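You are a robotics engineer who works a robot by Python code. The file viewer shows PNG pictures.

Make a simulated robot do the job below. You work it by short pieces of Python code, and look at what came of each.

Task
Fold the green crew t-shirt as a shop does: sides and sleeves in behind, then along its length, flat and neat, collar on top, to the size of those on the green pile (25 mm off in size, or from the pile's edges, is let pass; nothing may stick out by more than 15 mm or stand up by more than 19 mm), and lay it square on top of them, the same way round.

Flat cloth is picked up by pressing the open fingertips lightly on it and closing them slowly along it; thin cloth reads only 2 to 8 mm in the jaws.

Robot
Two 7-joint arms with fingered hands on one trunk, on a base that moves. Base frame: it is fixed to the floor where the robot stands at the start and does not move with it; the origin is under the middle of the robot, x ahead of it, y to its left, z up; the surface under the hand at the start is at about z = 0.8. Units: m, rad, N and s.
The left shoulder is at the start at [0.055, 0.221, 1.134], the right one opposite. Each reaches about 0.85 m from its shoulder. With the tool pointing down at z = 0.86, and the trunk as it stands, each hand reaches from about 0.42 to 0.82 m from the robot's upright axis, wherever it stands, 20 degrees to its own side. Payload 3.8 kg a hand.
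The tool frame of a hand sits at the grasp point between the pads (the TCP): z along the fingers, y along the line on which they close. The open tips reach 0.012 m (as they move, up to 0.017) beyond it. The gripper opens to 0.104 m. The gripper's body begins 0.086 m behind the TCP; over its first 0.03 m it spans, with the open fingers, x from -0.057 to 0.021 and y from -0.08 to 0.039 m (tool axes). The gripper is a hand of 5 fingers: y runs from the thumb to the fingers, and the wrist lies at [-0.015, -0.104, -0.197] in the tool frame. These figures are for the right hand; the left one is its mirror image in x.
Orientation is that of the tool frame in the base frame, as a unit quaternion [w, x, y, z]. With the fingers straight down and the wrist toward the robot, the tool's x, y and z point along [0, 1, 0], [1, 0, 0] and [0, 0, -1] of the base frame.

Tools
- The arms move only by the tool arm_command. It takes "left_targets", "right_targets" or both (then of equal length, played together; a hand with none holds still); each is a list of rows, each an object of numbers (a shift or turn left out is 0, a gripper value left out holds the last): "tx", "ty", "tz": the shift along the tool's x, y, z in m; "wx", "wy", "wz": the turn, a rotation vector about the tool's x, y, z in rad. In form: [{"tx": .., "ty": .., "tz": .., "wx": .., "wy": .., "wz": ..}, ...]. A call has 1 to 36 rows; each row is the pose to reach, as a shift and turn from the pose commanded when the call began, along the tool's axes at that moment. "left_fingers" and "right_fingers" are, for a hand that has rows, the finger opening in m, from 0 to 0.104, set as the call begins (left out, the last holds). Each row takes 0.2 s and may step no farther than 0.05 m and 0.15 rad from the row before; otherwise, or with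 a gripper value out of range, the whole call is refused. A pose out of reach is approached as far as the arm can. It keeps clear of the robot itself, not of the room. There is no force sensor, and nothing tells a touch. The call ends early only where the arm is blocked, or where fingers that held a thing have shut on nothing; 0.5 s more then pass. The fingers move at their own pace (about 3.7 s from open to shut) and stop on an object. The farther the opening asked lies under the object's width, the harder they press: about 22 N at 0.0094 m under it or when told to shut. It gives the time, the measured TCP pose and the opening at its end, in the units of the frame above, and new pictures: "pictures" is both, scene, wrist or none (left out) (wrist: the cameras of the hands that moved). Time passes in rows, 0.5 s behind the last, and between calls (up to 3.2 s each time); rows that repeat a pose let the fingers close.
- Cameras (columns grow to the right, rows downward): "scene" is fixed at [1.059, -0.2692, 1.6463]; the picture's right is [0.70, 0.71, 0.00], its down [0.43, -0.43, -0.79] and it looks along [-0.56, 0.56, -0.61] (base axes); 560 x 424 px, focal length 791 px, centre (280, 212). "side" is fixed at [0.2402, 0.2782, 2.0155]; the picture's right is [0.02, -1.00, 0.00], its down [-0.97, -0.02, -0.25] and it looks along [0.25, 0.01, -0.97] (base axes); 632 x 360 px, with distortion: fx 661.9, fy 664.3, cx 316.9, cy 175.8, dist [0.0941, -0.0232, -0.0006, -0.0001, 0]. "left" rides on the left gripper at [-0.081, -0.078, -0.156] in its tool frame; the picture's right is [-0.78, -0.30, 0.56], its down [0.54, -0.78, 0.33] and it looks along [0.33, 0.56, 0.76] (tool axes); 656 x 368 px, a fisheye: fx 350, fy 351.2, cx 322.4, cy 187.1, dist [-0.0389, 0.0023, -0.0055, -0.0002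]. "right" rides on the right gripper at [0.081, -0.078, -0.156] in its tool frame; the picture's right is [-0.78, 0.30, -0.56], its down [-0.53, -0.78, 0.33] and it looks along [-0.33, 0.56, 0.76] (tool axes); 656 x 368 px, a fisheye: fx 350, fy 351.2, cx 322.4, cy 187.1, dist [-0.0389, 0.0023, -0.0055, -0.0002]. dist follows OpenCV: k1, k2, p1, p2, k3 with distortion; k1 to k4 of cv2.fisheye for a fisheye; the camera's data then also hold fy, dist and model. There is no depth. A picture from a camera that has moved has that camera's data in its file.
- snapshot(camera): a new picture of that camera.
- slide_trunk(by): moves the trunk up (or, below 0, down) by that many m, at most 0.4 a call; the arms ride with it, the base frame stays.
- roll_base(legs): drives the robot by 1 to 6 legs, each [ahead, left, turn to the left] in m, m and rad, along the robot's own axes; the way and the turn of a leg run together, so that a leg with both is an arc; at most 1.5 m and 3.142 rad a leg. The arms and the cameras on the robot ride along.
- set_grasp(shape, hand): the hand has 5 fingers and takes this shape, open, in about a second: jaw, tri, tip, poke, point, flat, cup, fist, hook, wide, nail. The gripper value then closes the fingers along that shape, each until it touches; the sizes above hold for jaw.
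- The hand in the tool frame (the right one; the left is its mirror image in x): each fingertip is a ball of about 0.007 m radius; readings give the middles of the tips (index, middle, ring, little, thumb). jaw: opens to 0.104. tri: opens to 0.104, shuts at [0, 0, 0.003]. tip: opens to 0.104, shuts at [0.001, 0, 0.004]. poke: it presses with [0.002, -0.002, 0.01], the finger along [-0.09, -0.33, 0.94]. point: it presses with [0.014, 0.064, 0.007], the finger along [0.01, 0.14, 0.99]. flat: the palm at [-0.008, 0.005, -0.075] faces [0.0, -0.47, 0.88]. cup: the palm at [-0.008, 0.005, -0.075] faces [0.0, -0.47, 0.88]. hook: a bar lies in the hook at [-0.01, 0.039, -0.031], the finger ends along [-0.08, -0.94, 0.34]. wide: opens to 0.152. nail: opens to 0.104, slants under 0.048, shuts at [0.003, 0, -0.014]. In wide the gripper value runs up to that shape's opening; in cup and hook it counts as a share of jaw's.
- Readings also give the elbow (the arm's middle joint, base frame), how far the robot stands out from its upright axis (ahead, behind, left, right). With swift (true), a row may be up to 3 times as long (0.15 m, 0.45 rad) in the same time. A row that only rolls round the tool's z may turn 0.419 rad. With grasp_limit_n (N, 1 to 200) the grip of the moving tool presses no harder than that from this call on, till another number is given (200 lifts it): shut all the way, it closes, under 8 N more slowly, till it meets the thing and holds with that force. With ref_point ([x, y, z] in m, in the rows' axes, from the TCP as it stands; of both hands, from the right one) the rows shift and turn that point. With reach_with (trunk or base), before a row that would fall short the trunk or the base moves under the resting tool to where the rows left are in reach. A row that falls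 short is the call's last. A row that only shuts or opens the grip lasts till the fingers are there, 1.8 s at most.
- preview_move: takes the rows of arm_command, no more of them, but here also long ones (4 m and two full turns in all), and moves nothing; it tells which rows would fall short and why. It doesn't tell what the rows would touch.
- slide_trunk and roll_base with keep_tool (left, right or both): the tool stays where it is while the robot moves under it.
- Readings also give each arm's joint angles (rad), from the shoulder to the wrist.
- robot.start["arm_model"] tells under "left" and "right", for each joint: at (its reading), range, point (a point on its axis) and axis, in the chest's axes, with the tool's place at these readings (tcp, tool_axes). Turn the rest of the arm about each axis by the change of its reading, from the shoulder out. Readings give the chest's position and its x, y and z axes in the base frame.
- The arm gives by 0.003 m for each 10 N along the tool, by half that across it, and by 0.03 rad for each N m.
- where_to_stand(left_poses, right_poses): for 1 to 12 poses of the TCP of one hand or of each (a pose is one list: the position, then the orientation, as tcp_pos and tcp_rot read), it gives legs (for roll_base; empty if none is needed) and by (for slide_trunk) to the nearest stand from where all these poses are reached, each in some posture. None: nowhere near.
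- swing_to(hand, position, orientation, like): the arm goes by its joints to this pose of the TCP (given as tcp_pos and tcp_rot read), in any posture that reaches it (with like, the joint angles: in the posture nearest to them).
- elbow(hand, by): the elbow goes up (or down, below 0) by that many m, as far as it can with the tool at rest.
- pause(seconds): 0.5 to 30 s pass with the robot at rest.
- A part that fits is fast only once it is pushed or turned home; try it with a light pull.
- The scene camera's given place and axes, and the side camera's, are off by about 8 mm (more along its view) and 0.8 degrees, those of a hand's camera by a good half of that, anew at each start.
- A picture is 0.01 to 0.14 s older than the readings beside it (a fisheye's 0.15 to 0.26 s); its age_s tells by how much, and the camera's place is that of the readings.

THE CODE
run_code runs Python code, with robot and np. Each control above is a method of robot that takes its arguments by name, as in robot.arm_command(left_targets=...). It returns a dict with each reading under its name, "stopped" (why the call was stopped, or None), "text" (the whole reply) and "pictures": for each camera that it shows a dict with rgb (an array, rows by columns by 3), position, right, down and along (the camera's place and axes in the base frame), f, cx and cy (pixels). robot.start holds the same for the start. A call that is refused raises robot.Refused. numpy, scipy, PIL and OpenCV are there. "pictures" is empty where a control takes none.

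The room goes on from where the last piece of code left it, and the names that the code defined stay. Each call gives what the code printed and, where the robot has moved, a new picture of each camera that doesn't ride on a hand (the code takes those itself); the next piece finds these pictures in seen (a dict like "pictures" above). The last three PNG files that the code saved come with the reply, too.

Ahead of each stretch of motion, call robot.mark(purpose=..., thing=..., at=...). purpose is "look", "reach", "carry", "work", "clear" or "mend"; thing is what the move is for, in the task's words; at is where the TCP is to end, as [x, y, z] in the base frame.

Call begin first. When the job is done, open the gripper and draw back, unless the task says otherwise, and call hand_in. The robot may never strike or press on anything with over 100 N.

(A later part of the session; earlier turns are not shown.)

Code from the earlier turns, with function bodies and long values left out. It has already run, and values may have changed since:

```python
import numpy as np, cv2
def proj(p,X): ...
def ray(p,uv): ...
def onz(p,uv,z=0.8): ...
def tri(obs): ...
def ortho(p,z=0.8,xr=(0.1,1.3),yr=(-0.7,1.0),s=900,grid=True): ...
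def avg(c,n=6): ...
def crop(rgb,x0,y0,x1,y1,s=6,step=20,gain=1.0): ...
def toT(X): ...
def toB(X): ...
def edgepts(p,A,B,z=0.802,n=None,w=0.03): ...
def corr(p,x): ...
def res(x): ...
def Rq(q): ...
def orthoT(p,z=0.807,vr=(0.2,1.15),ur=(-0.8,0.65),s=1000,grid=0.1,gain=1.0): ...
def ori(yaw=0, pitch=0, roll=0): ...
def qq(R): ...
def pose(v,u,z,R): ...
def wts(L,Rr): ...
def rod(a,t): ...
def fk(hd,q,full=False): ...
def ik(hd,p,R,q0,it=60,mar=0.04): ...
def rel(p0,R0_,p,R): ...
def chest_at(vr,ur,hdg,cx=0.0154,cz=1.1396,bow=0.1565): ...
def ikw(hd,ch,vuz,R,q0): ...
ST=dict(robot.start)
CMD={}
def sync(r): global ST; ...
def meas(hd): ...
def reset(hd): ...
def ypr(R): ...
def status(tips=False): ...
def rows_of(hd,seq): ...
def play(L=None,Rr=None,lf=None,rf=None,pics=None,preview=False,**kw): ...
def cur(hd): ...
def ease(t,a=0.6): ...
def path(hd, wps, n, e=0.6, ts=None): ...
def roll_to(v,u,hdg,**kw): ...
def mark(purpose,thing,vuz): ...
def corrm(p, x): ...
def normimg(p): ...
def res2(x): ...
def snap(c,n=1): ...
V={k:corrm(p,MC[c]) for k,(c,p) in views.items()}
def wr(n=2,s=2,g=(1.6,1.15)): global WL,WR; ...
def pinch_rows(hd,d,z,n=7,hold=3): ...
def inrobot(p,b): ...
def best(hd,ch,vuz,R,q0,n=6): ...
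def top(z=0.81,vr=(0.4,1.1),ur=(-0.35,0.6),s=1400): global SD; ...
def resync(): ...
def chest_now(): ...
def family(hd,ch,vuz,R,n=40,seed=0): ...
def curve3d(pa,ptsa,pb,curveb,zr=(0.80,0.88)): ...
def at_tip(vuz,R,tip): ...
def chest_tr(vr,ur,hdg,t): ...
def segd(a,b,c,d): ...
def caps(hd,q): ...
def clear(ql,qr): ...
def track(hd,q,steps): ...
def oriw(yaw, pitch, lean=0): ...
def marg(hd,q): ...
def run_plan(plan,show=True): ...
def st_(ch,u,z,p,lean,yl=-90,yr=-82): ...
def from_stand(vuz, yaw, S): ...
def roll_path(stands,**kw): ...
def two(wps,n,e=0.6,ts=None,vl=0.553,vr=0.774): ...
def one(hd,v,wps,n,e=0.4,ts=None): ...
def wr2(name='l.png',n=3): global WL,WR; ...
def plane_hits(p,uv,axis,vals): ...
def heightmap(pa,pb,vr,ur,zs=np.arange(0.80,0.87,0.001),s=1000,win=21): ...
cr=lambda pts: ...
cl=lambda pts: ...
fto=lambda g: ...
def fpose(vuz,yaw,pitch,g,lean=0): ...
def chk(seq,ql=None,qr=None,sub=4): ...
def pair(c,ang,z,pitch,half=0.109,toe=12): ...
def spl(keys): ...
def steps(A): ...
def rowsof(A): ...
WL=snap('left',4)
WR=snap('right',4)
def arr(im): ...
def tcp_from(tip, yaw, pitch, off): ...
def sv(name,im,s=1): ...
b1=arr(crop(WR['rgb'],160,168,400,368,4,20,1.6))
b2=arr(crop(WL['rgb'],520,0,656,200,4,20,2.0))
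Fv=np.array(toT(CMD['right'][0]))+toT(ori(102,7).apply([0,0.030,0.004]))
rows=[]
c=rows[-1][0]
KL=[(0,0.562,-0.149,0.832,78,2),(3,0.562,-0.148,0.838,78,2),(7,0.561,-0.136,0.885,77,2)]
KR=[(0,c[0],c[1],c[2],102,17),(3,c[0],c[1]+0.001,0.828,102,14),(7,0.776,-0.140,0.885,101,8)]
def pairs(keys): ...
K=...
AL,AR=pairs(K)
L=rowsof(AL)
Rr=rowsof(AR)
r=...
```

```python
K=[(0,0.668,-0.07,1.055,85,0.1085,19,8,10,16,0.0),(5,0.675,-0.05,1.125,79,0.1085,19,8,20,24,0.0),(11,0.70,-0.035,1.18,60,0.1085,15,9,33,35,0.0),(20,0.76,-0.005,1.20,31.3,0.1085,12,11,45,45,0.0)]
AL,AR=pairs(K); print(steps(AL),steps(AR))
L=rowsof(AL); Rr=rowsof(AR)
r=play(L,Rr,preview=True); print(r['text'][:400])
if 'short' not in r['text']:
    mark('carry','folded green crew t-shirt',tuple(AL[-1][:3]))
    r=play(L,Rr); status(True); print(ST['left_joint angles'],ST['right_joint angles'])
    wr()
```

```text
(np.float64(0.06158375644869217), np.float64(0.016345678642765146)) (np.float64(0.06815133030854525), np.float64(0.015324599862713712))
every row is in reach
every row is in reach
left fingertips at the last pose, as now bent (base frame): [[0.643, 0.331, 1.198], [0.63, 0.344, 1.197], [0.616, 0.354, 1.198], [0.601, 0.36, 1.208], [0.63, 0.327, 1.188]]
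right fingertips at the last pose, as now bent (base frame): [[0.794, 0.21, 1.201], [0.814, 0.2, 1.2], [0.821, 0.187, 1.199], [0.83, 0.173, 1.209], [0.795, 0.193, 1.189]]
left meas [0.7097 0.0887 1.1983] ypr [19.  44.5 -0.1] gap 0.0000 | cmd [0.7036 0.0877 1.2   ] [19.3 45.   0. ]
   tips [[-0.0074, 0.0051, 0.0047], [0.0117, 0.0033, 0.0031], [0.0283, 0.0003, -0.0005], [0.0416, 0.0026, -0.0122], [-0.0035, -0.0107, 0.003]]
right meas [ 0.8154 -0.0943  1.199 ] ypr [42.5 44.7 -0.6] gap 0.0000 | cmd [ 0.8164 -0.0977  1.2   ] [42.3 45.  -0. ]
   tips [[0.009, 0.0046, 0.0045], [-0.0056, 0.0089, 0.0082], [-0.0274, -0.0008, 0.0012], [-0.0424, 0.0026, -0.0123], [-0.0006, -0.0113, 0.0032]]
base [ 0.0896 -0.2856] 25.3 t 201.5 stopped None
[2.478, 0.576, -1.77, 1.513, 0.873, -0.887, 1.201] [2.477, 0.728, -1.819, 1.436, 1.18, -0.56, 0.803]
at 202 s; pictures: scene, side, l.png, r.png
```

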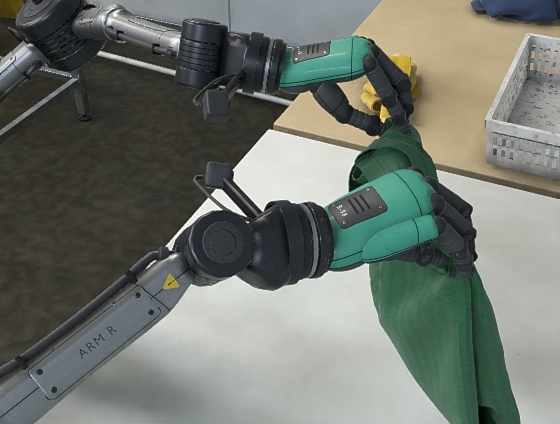

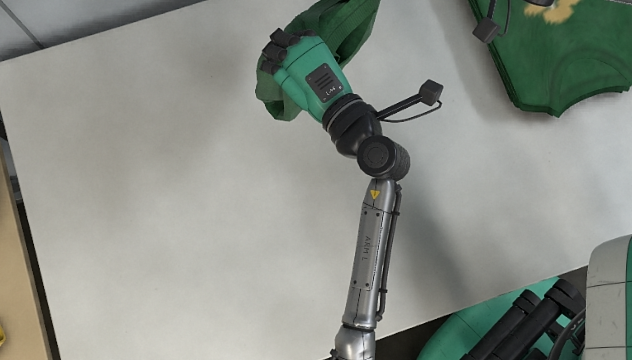

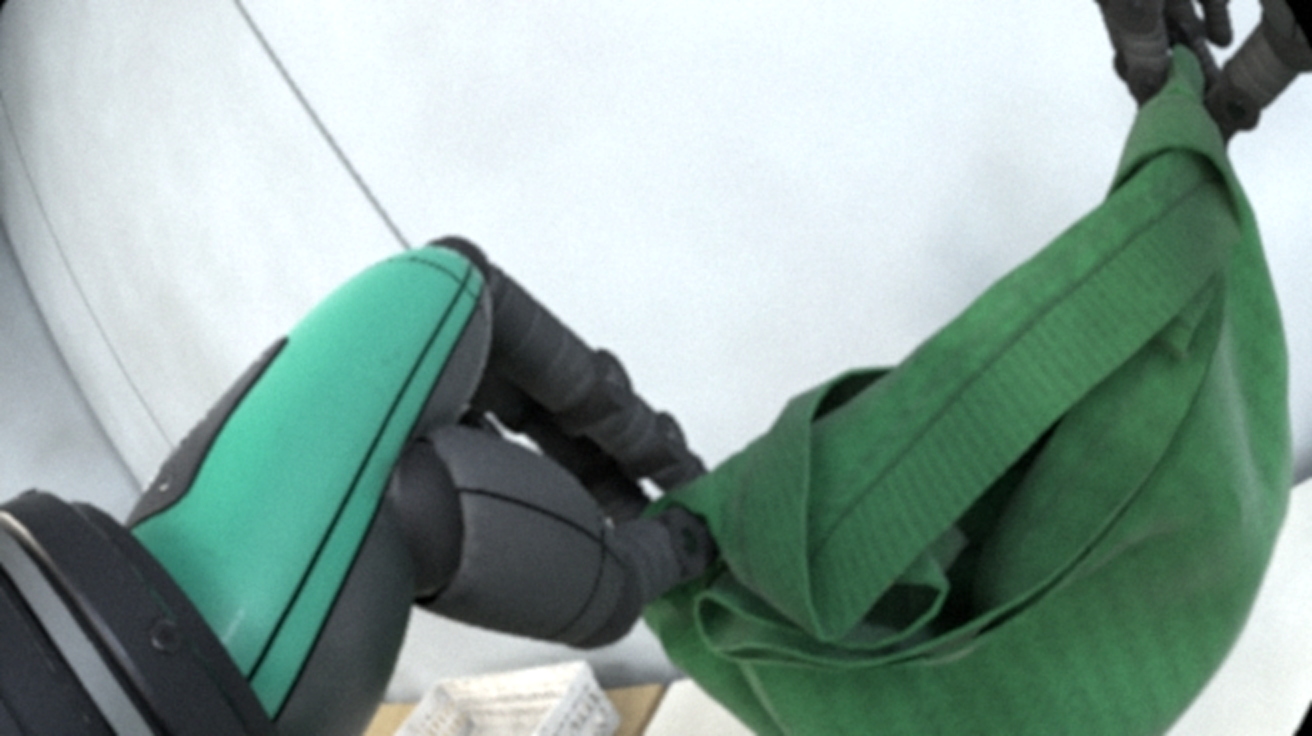

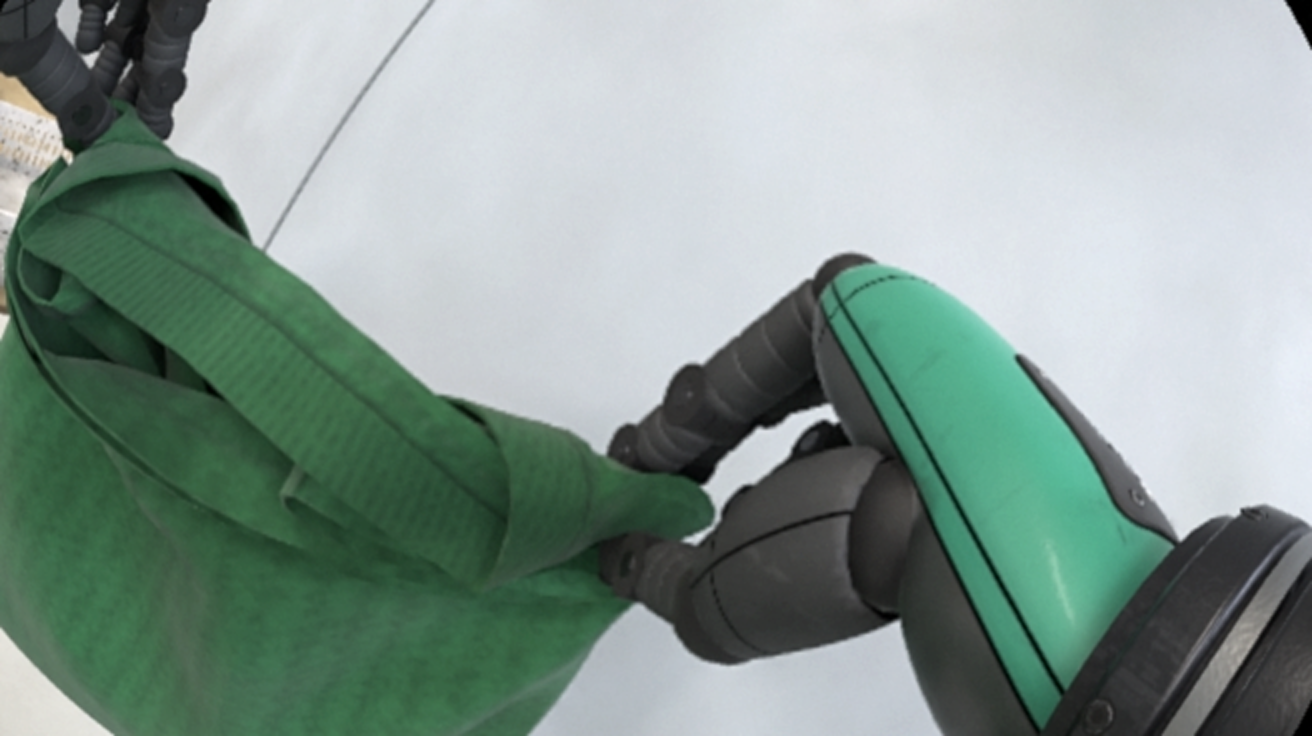

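```python
SD=snap('side',4); SC=snap('scene',4); V['side5']=SD
sv('a.png',arr(crop(SD['rgb'],230,0,400,140,6,20,1.7)))
for z in (0.85,0.88,0.9,0.92,0.95):
    print(z,np.round(toT(onz(SD,(283,120),z)),3),np.round(toT(onz(SD,(378,5),z)),3), 'scene',np.round(proj(SC,toB((0.694,0.115,z))),0),np.round(proj(SC,toB((0.83,-0.12,z))),0))
sv('b.png',arr(crop(SC['rgb'],320,100,560,424,3,20,1.5)))
top(0.85,(0.5,1.0),(-0.7,-0.2),2000)
```

```text
0.85 [[0.735 0.104 0.85 ]] [[ 0.898 -0.146  0.85 ]] scene [372. 333.] [418. 513.]
0.88 [[0.724 0.106 0.88 ]] [[ 0.883 -0.137  0.88 ]] scene [374. 318.] [421. 497.]
0.9 [[0.717 0.108 0.9  ]] [[ 0.874 -0.132  0.9  ]] scene [375. 307.] [423. 486.]
0.92 [[0.71  0.109 0.92 ]] [[ 0.864 -0.126  0.92 ]] scene [376. 296.] [425. 475.]
0.95 [[0.7   0.111 0.95 ]] [[ 0.849 -0.118  0.95 ]] scene [378. 279.] [429. 458.]
at 203 s; pictures: a.png, b.png, t.png
```

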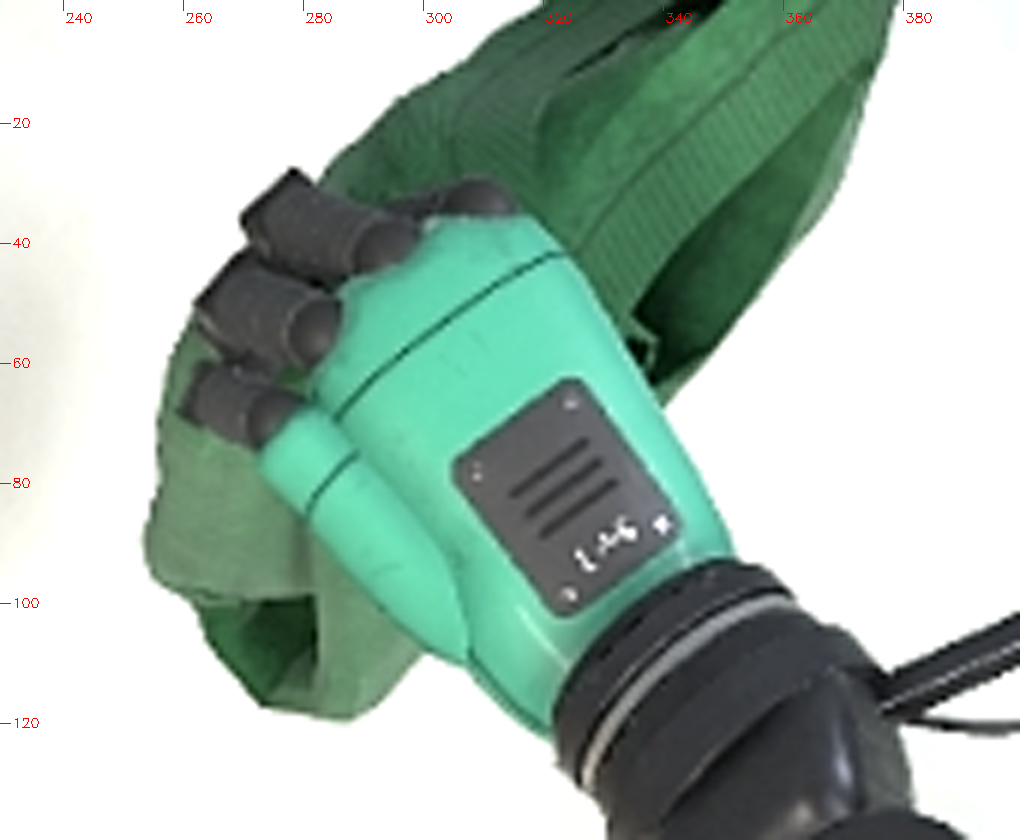

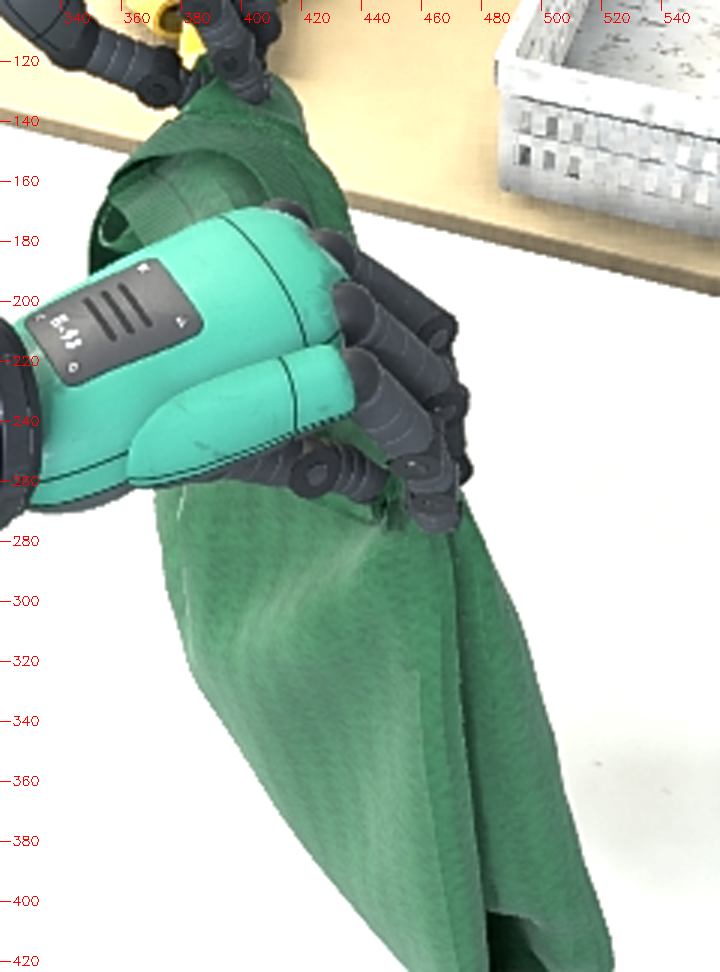

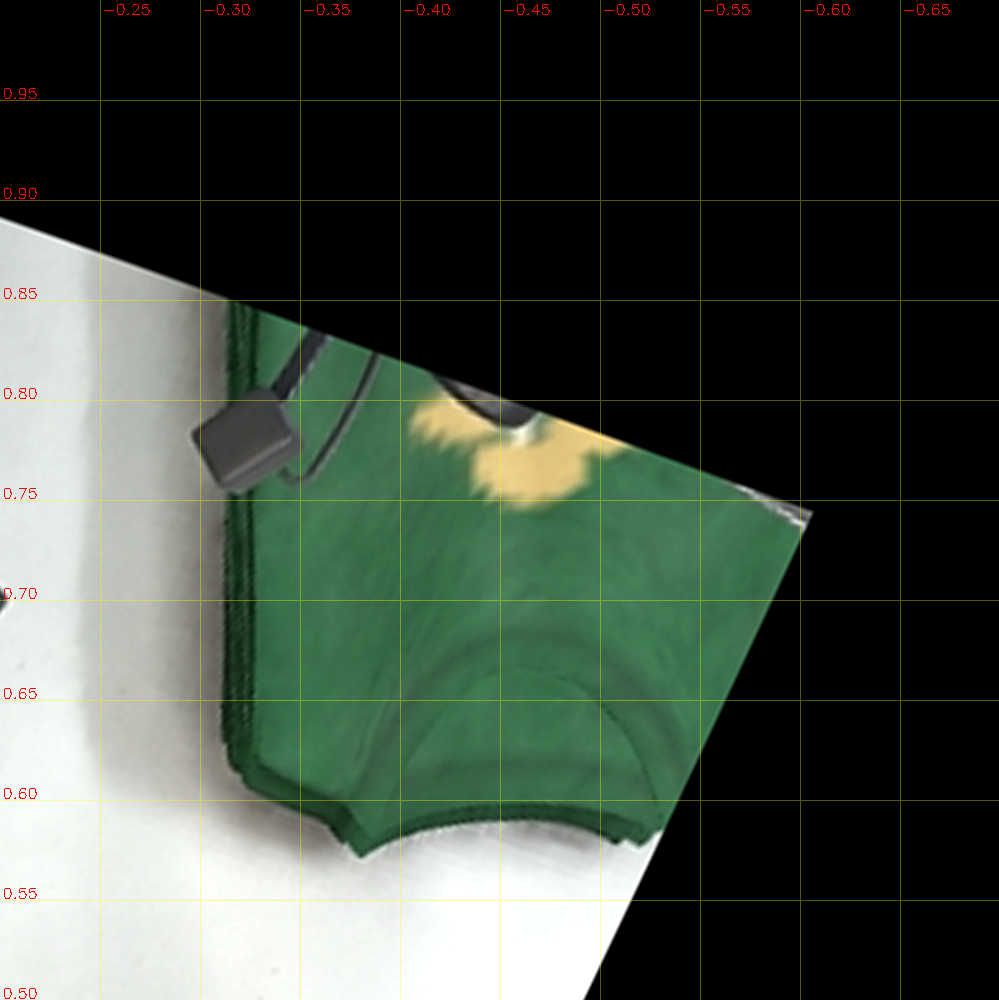

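```python
mark('carry','folded green crew t-shirt to the green pile',(0.825,-0.36,1.2))
r=roll_path([(0.095,-0.358,-6)])
status(True); print(ST['left_joint angles'],ST['right_joint angles'], ST['stands out'])
wr()
top(0.85,(0.5,1.0),(-0.7,-0.2),2000)
```

```text
left meas [ 0.8191 -0.363   1.1978] ypr [-12.4  44.4   0.1] gap 0.0000 | cmd [ 0.8191 -0.363   1.1966] [-12.4  45.    0. ]
   tips [[-0.0074, 0.0051, 0.0047], [0.0116, 0.0025, 0.004], [0.0283, 0.0003, -0.0005], [0.0416, 0.0026, -0.0122], [-0.0035, -0.0107, 0.003]]
right meas [ 0.8144 -0.5741  1.1993] ypr [11.1 44.6 -0.6] gap 0.0000 | cmd [ 0.8144 -0.5741  1.1987] [10.6 45.   0. ]
   tips [[0.0089, 0.0037, 0.0056], [-0.0056, 0.0089, 0.0082], [-0.0274, -0.0008, 0.0012], [-0.0424, 0.0026, -0.0123], [-0.0038, -0.0109, 0.0023]]
base [ 0.0901 -0.3599] -6.4 t 206.1 stopped None
[2.478, 0.574, -1.77, 1.511, 0.874, -0.89, 1.199] [2.477, 0.726, -1.817, 1.435, 1.183, -0.56, 0.798] [0.76, 0.38, 0.43, 0.47]
at 207 s; pictures: scene, side, l.png, r.png, t.png
```

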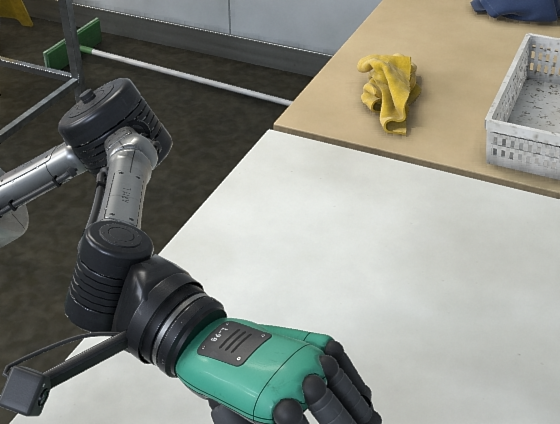

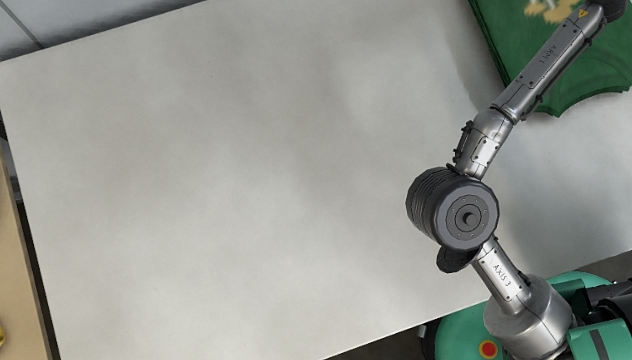

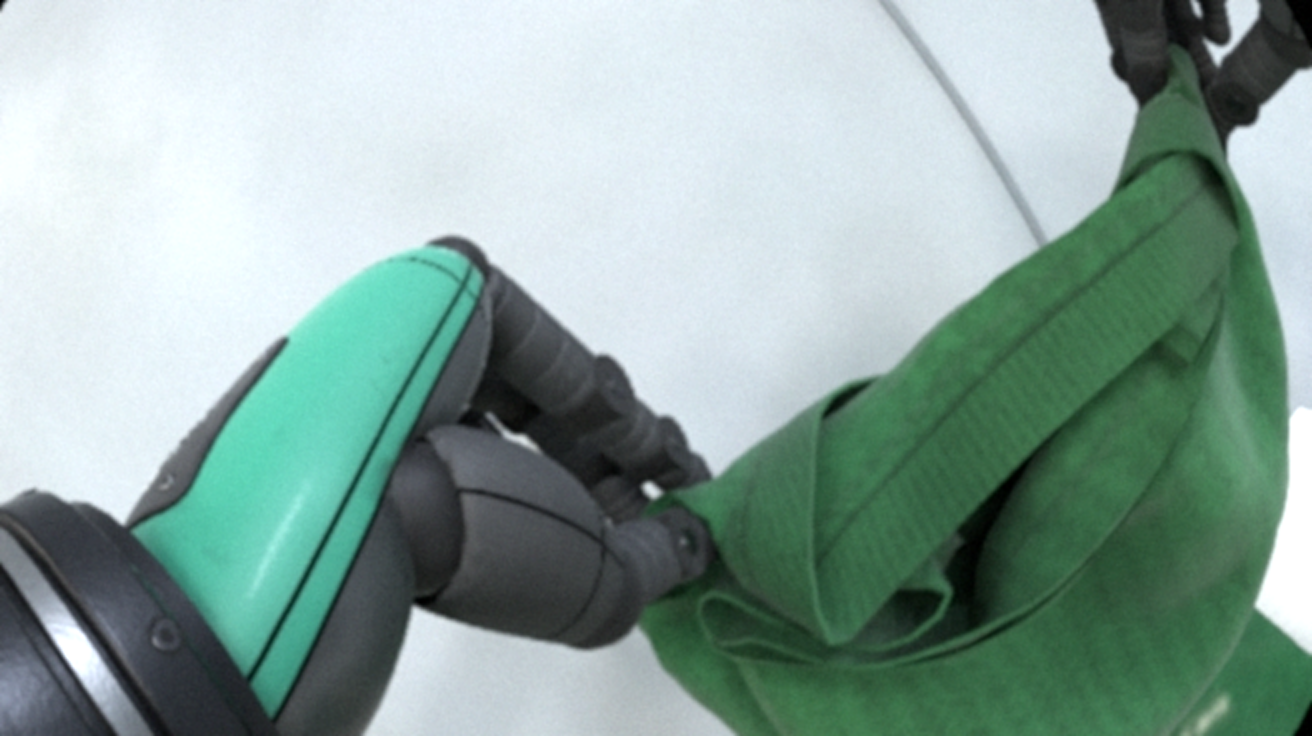

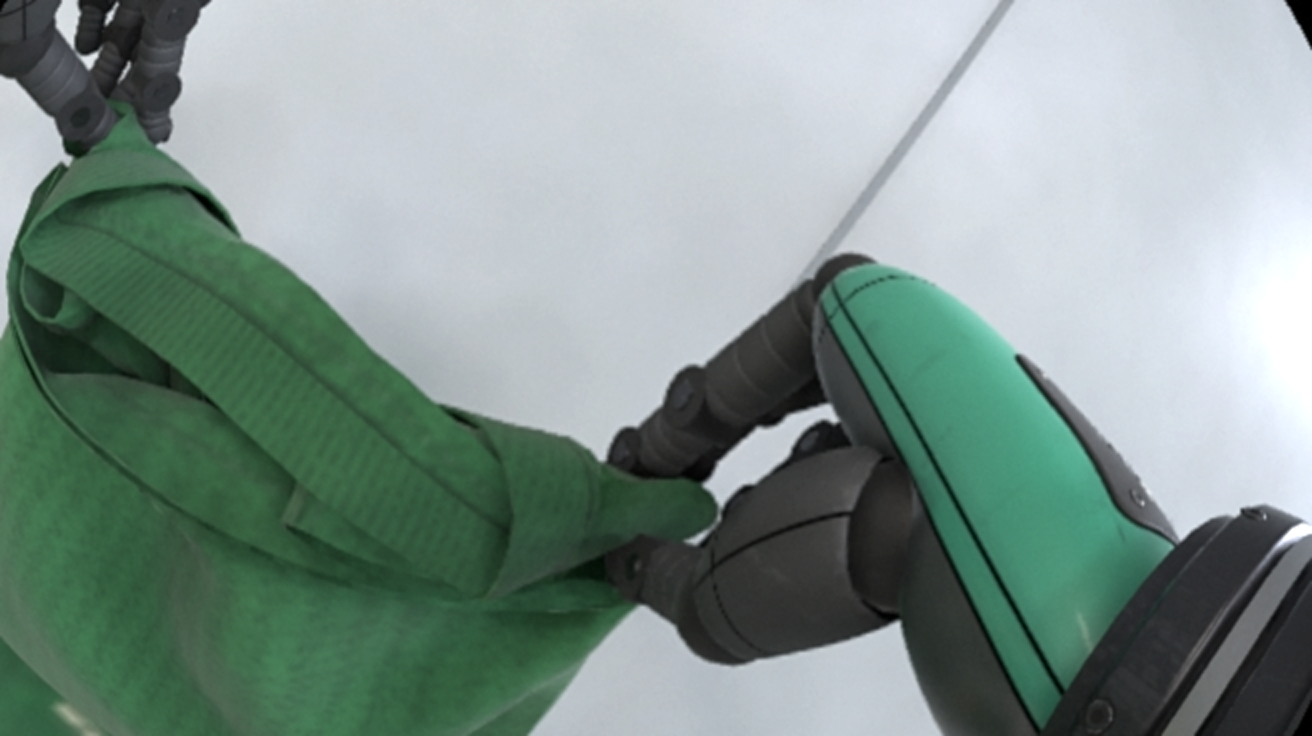

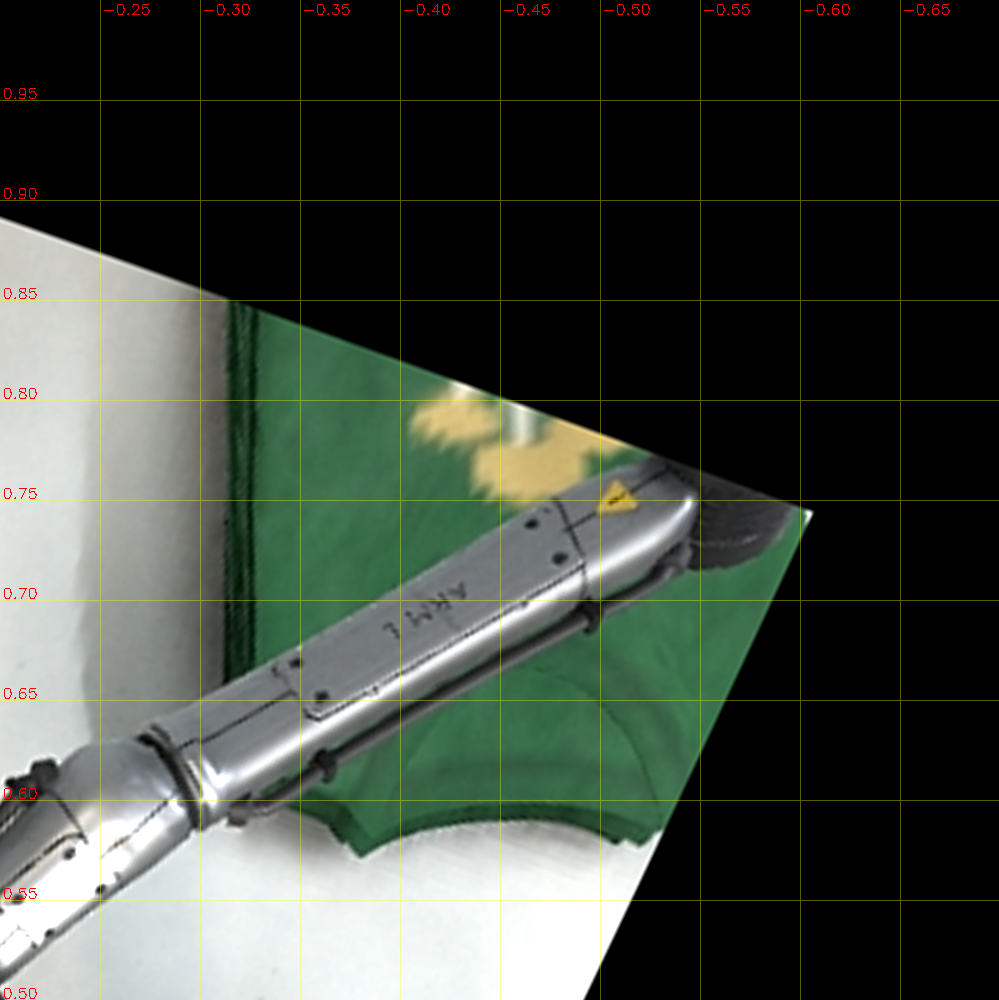

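```python
UC=-0.461
K=[(0,0.8168,-0.4686,1.1977,-1.3,0.1056,11.1,11.9,45,45,0.0),
(5,0.895,-0.463,1.19,-0.8,0.106,11.5,12,47,47,0.0),
(9,0.925,UC,1.168,-0.7,0.106,12,12,48,48,0.0),
(11,0.923,UC,1.148,-0.7,0.106,12,12,48,48,0.0),
(13,0.897,UC,1.124,-0.7,0.106,12,12,46,46,0.0),
(16,0.842,UC,1.088,-0.7,0.106,12,12,38,38,0.0),
(19,0.782,UC,1.04,-0.7,0.106,12,12,27,27,0.0),
(24,0.72,UC,0.975,-0.7,0.106,12,12,12,14,0.0)]
AL,AR=pairs(K); print(steps(AL),steps(AR))
L=rowsof(AL); Rr=rowsof(AR)
r=play(L,Rr,preview=True); print(r['text'][:400])
if 'short' not in r['text']:
    mark('carry','folded green crew t-shirt onto the green pile',tuple(AL[-1][:3]))
    r=play(L,Rr); status(True); print(ST['left_joint angles'],ST['right_joint angles'])
    wr()
    top(0.87,(0.5,1.0),(-0.7,-0.2),2000)
```

```text
(np.float64(0.06755542357249213), np.float64(0.02705434818315834)) (np.float64(0.06849169636309488), np.float64(0.02705434818315834))
every row is in reach
every row is in reach
left fingertips at the last pose, as now bent (base frame): [[0.805, -0.086, 0.973], [0.8, -0.068, 0.974], [0.794, -0.052, 0.977], [0.792, -0.038, 0.989], [0.788, -0.084, 0.972]]
right fingertips at the last pose, as now bent (base frame): [[0.871, -0.27, 0.972], [0.884, -0.28, 0.97], [0.886, -0.303, 0.975], [0.893, -0.316, 0.988], [0.865, -0.289, 0.971]]
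left meas [ 0.7192 -0.3554  0.9773] ypr [-12.8  11.4   0.2] gap 0.0000 | cmd [ 0.7213 -0.355   0.975 ] [-12.7  12.    0. ]
   tips [[-0.0061, 0.0042, 0.005], [0.0104, 0.002, 0.0034], [0.0283, 0.0003, -0.0005], [0.0416, 0.0026, -0.0122], [-0.0035, -0.0107, 0.003]]
right meas [ 0.7172 -0.5691  0.9754] ypr [11.5 13.6 -0.6] gap 0.0000 | cmd [ 0.7187 -0.567   0.975 ] [11.3 14.  -0. ]
   tips [[0.0089, 0.0037, 0.0056], [-0.0062, 0.0086, 0.0062], [-0.0274, -0.0008, 0.0012], [-0.0424, 0.0026, -0.0123], [-0.004, -0.0109, 0.0033]]
base [ 0.0901 -0.3599] -6.4 t 212.6 stopped None
[2.335, 0.679, -1.827, 1.827, 1.187, -1.121, 1.176] [2.375, 0.878, -1.927, 1.803, 1.325, -0.848, 0.778]
at 213 s; pictures: scene, side, l.png, r.png, t.png
```

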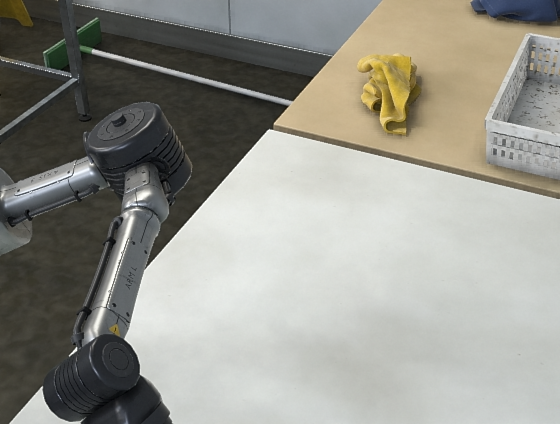

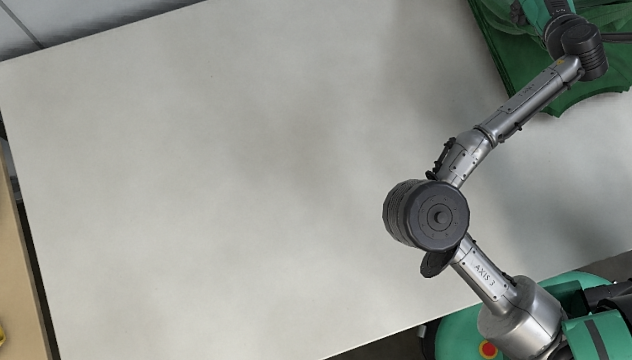

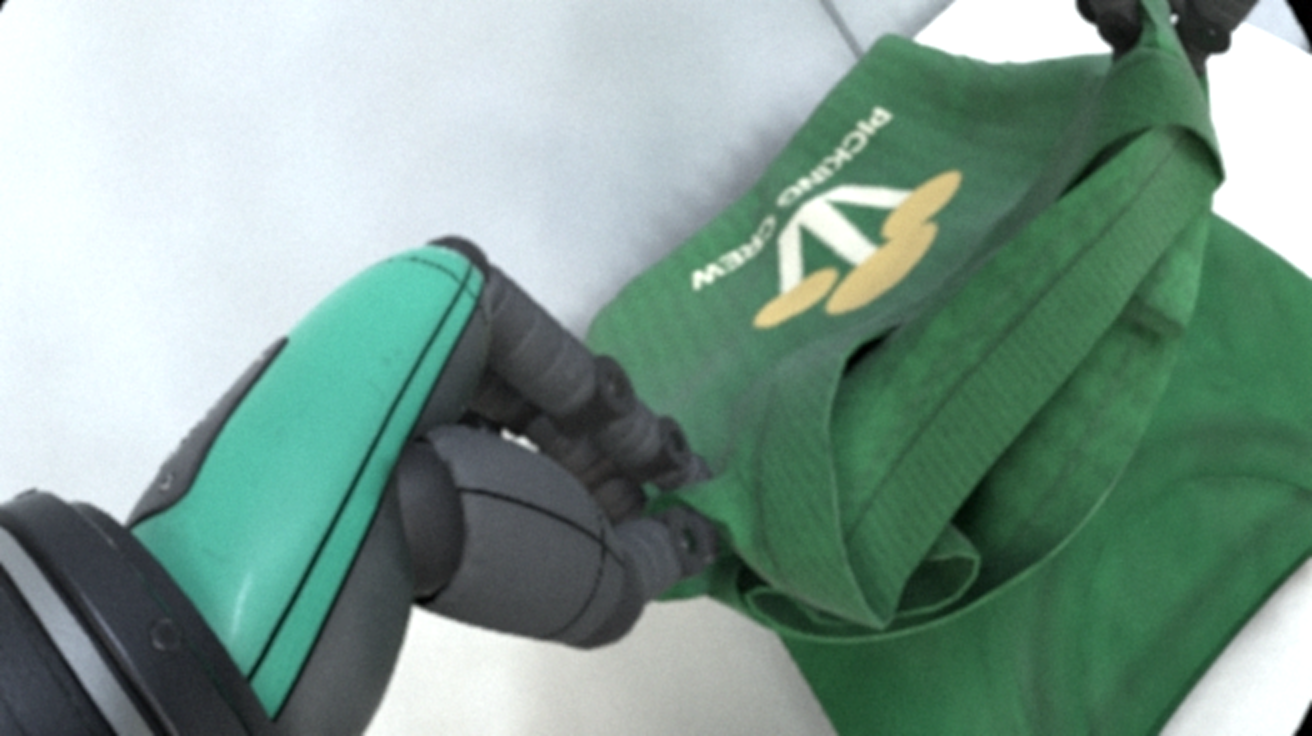

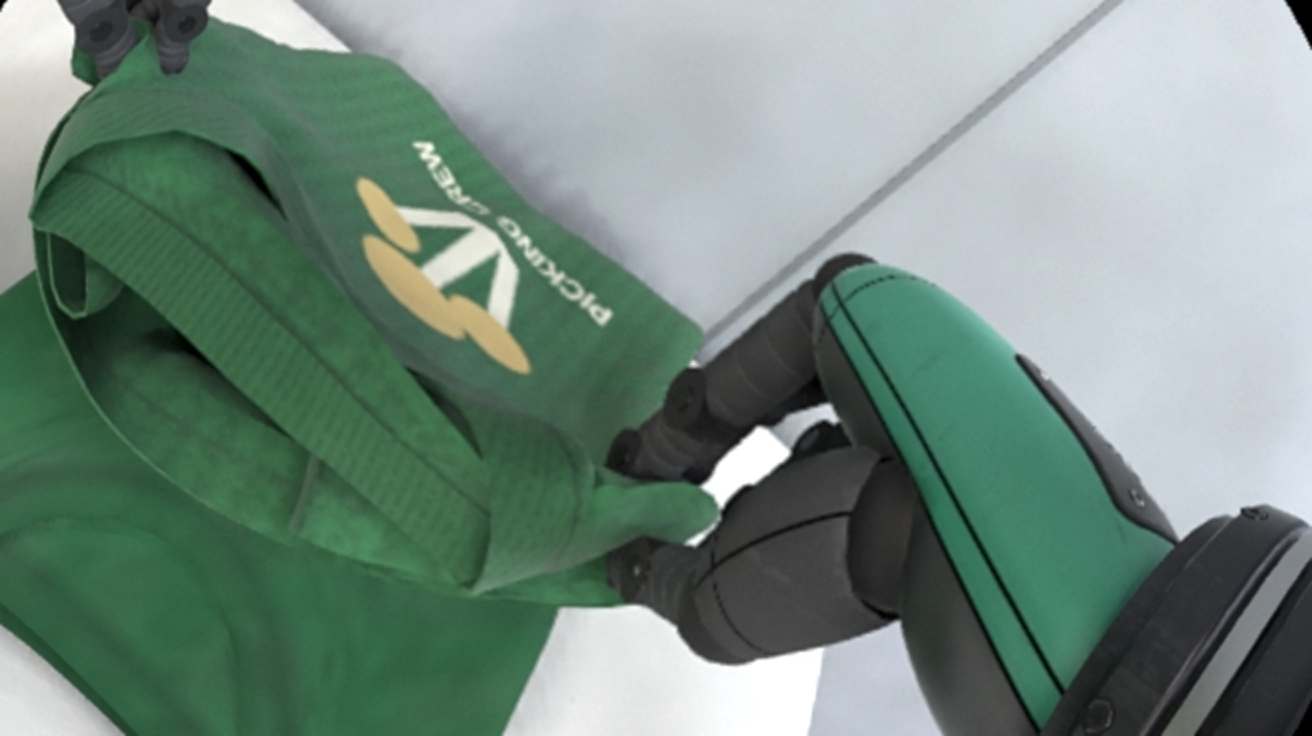

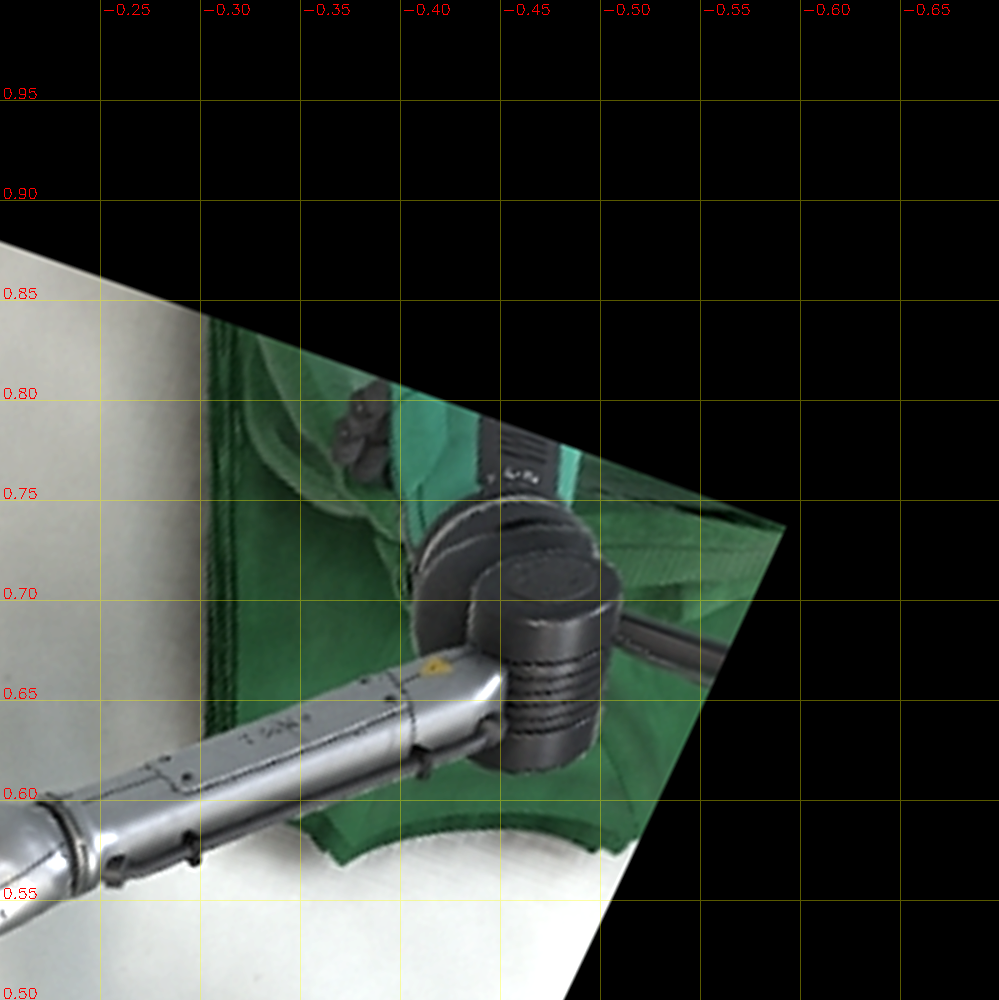

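```python
V['l6']=WL; V['r6']=WR
def T2(nm,pl,pr):
    X,e=tri([(WL,(pl[0]/2,pl[1]/2)),(WR,(pr[0]/2,pr[1]/2))]); print(nm,np.round(toT(X),4),np.round(e,1).tolist()); return toT(X)
T2('far-left',(589,333),(385,58)); T2('far-right',(888,36),(702,332)); T2('W top',(692,288),(414,148)); T2('P top',(890,118),(604,325))
T2('left mush tip',(754,326),(360,179)); T2('right mush tip',(961,173),(527,373)); T2('collar L',(885,625),(31,217)); T2('collar R',(1224,178),(474,590))
for z in (0.84,0.85):
    print(z,'pile left',np.round(toT(onz(WL,(780/2,637/2),z)),3),np.round(toT(onz(WL,(833/2,730/2),z)),3),'(R cam)',np.round(toT(onz(WR,(2/2,292/2),z)),3),'pile right',np.round(toT(onz(WR,(558/2,612/2),z)),3),np.round(toT(onz(WR,(503/2,732/2),z)),3),'(L cam)',np.round(toT(onz(WL,(1215/2,210/2),z)),3),np.round(toT(onz(WL,(1308/2,272/2),z)),3))
a=arr(orthoT(WL,0.875,(0.55,1.02),(-0.66,-0.26),1800,0.05,1.5)); b=arr(orthoT(WR,0.875,(0.55,1.02),(-0.66,-0.26),1800,0.05,1.2)); sv('a.png',np.hstack([a,b]))
```

```text
far-left [ 0.992  -0.3124  0.8486] [[-1.1, -1.5], [-1.4, 1.2]]
far-right [ 0.9876 -0.609   0.8606] [[-1.1, -1.5], [-1.5, 1.2]]
W top [ 0.9492 -0.3863  0.8436] [[0.4, 0.5], [0.5, -0.4]]
P top [ 0.933  -0.553   0.8502] [[-1.1, -1.5], [-1.4, 1.2]]
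left mush tip [ 0.8555 -0.401   0.8742] [[-0.6, -0.8], [-0.7, 0.7]]
right mush tip [ 0.8355 -0.5317  0.8719] [[-1.1, -1.4], [-1.3, 1.2]]
collar L [ 0.6659 -0.3809  0.9462] [[-1.8, -3.0], [-2.3, 1.9]]
collar R [ 0.6842 -0.5478  0.9448] [[-1.5, -2.0], [-1.9, 2.0]]
0.84 pile left [[ 0.731 -0.321  0.84 ]] [[ 0.679 -0.32   0.84 ]] (R cam) [[ 0.681 -0.324  0.84 ]] pile right [[ 0.763 -0.613  0.84 ]] [[ 0.695 -0.615  0.84 ]] (L cam) [[ 0.727 -0.61   0.84 ]] [[ 0.667 -0.612  0.84 ]]
0.85 pile left [[ 0.726 -0.324  0.85 ]] [[ 0.676 -0.323  0.85 ]] (R cam) [[ 0.678 -0.331  0.85 ]] pile right [[ 0.756 -0.609  0.85 ]] [[ 0.691 -0.611  0.85 ]] (L cam) [[ 0.722 -0.603  0.85 ]] [[ 0.665 -0.605  0.85 ]]
at 213 s; pictures: a.png
```

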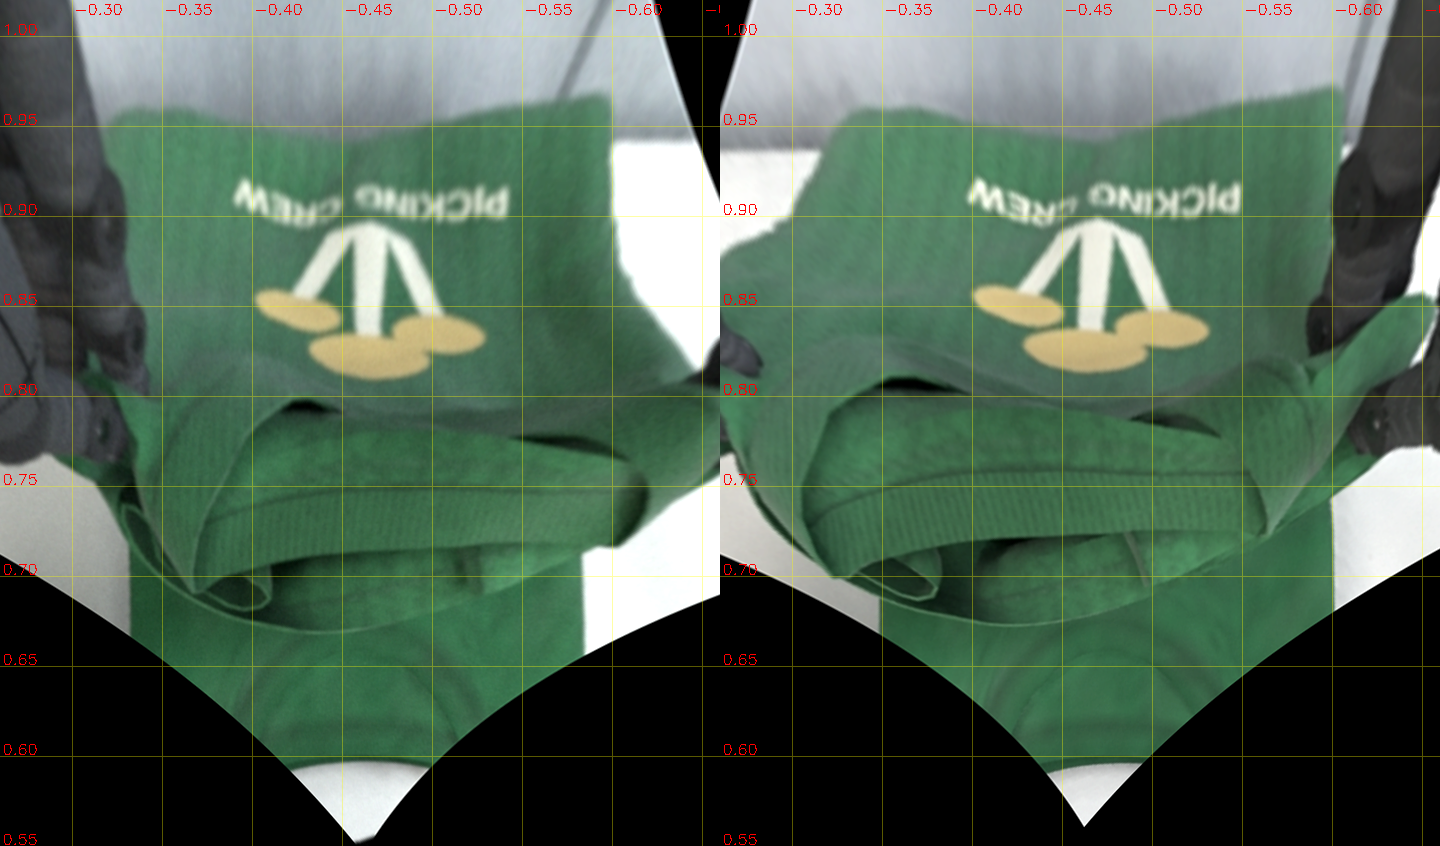

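```python
K=[(0,0.72,-0.461,0.975,-0.7,0.106,12,12,12,14,0.0),
(3,0.70,-0.462,0.958,-0.7,0.106,12,12,9,12,0.0),
(6,0.682,-0.463,0.928,-0.7,0.106,12,12,5,10,0.0),
(10,0.672,-0.464,0.898,-0.7,0.106,12,12,3,9,0.0)]
AL,AR=pairs(K); print(steps(AL),steps(AR))
L=rowsof(AL); Rr=rowsof(AR)
r=play(L,Rr,preview=True); print(r['text'][:60])
if 'short' not in r['text']:
    mark('carry','folded green crew t-shirt onto the green pile',tuple(AL[-1][:3]))
    r=play(L,Rr); status(True); print(ST['left_joint angles'],ST['right_joint angles'])
    wr()
    a=arr(orthoT(WL,0.88,(0.55,1.02),(-0.66,-0.26),1800,0.05,1.5)); b=arr(orthoT(WR,0.88,(0.55,1.02),(-0.66,-0.26),1800,0.05,1.2)); sv('a.png',np.hstack([a,b]))
```

```text
(np.float64(0.026298026562334414), np.float64(0.012693167649080168)) (np.float64(0.012779631428893247), np.float64(0.012693167649080168))
every row is in reach
every row is in reach
left fingertips at the last pose, as n
left meas [ 0.6697 -0.3574  0.901 ] ypr [-12.5   2.7   0.1] gap 0.0000 | cmd [ 0.6733 -0.358   0.898 ] [-12.7   3.    0. ]
   tips [[-0.0061, 0.0042, 0.005], [0.0104, 0.002, 0.0034], [0.0283, 0.0003, -0.0005], [0.0416, 0.0026, -0.0122], [-0.0035, -0.0107, 0.003]]
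right meas [ 0.6691 -0.5727  0.8992] ypr [11.3  8.9 -0.4] gap 0.0000 | cmd [ 0.6707 -0.57    0.898 ] [11.3  9.  -0. ]
   tips [[0.0086, 0.0043, 0.0036], [-0.0062, 0.0081, 0.0064], [-0.0274, -0.0008, 0.0012], [-0.0424, 0.0026, -0.0123], [-0.004, -0.0109, 0.0033]]
base [ 0.0901 -0.3599] -6.4 t 216.0 stopped None
[2.281, 0.682, -1.897, 1.946, 1.203, -1.138, 1.278] [2.325, 0.979, -2.009, 1.993, 1.187, -0.846, 0.904]
at 216 s; pictures: scene, side, l.png, r.png, a.png
```

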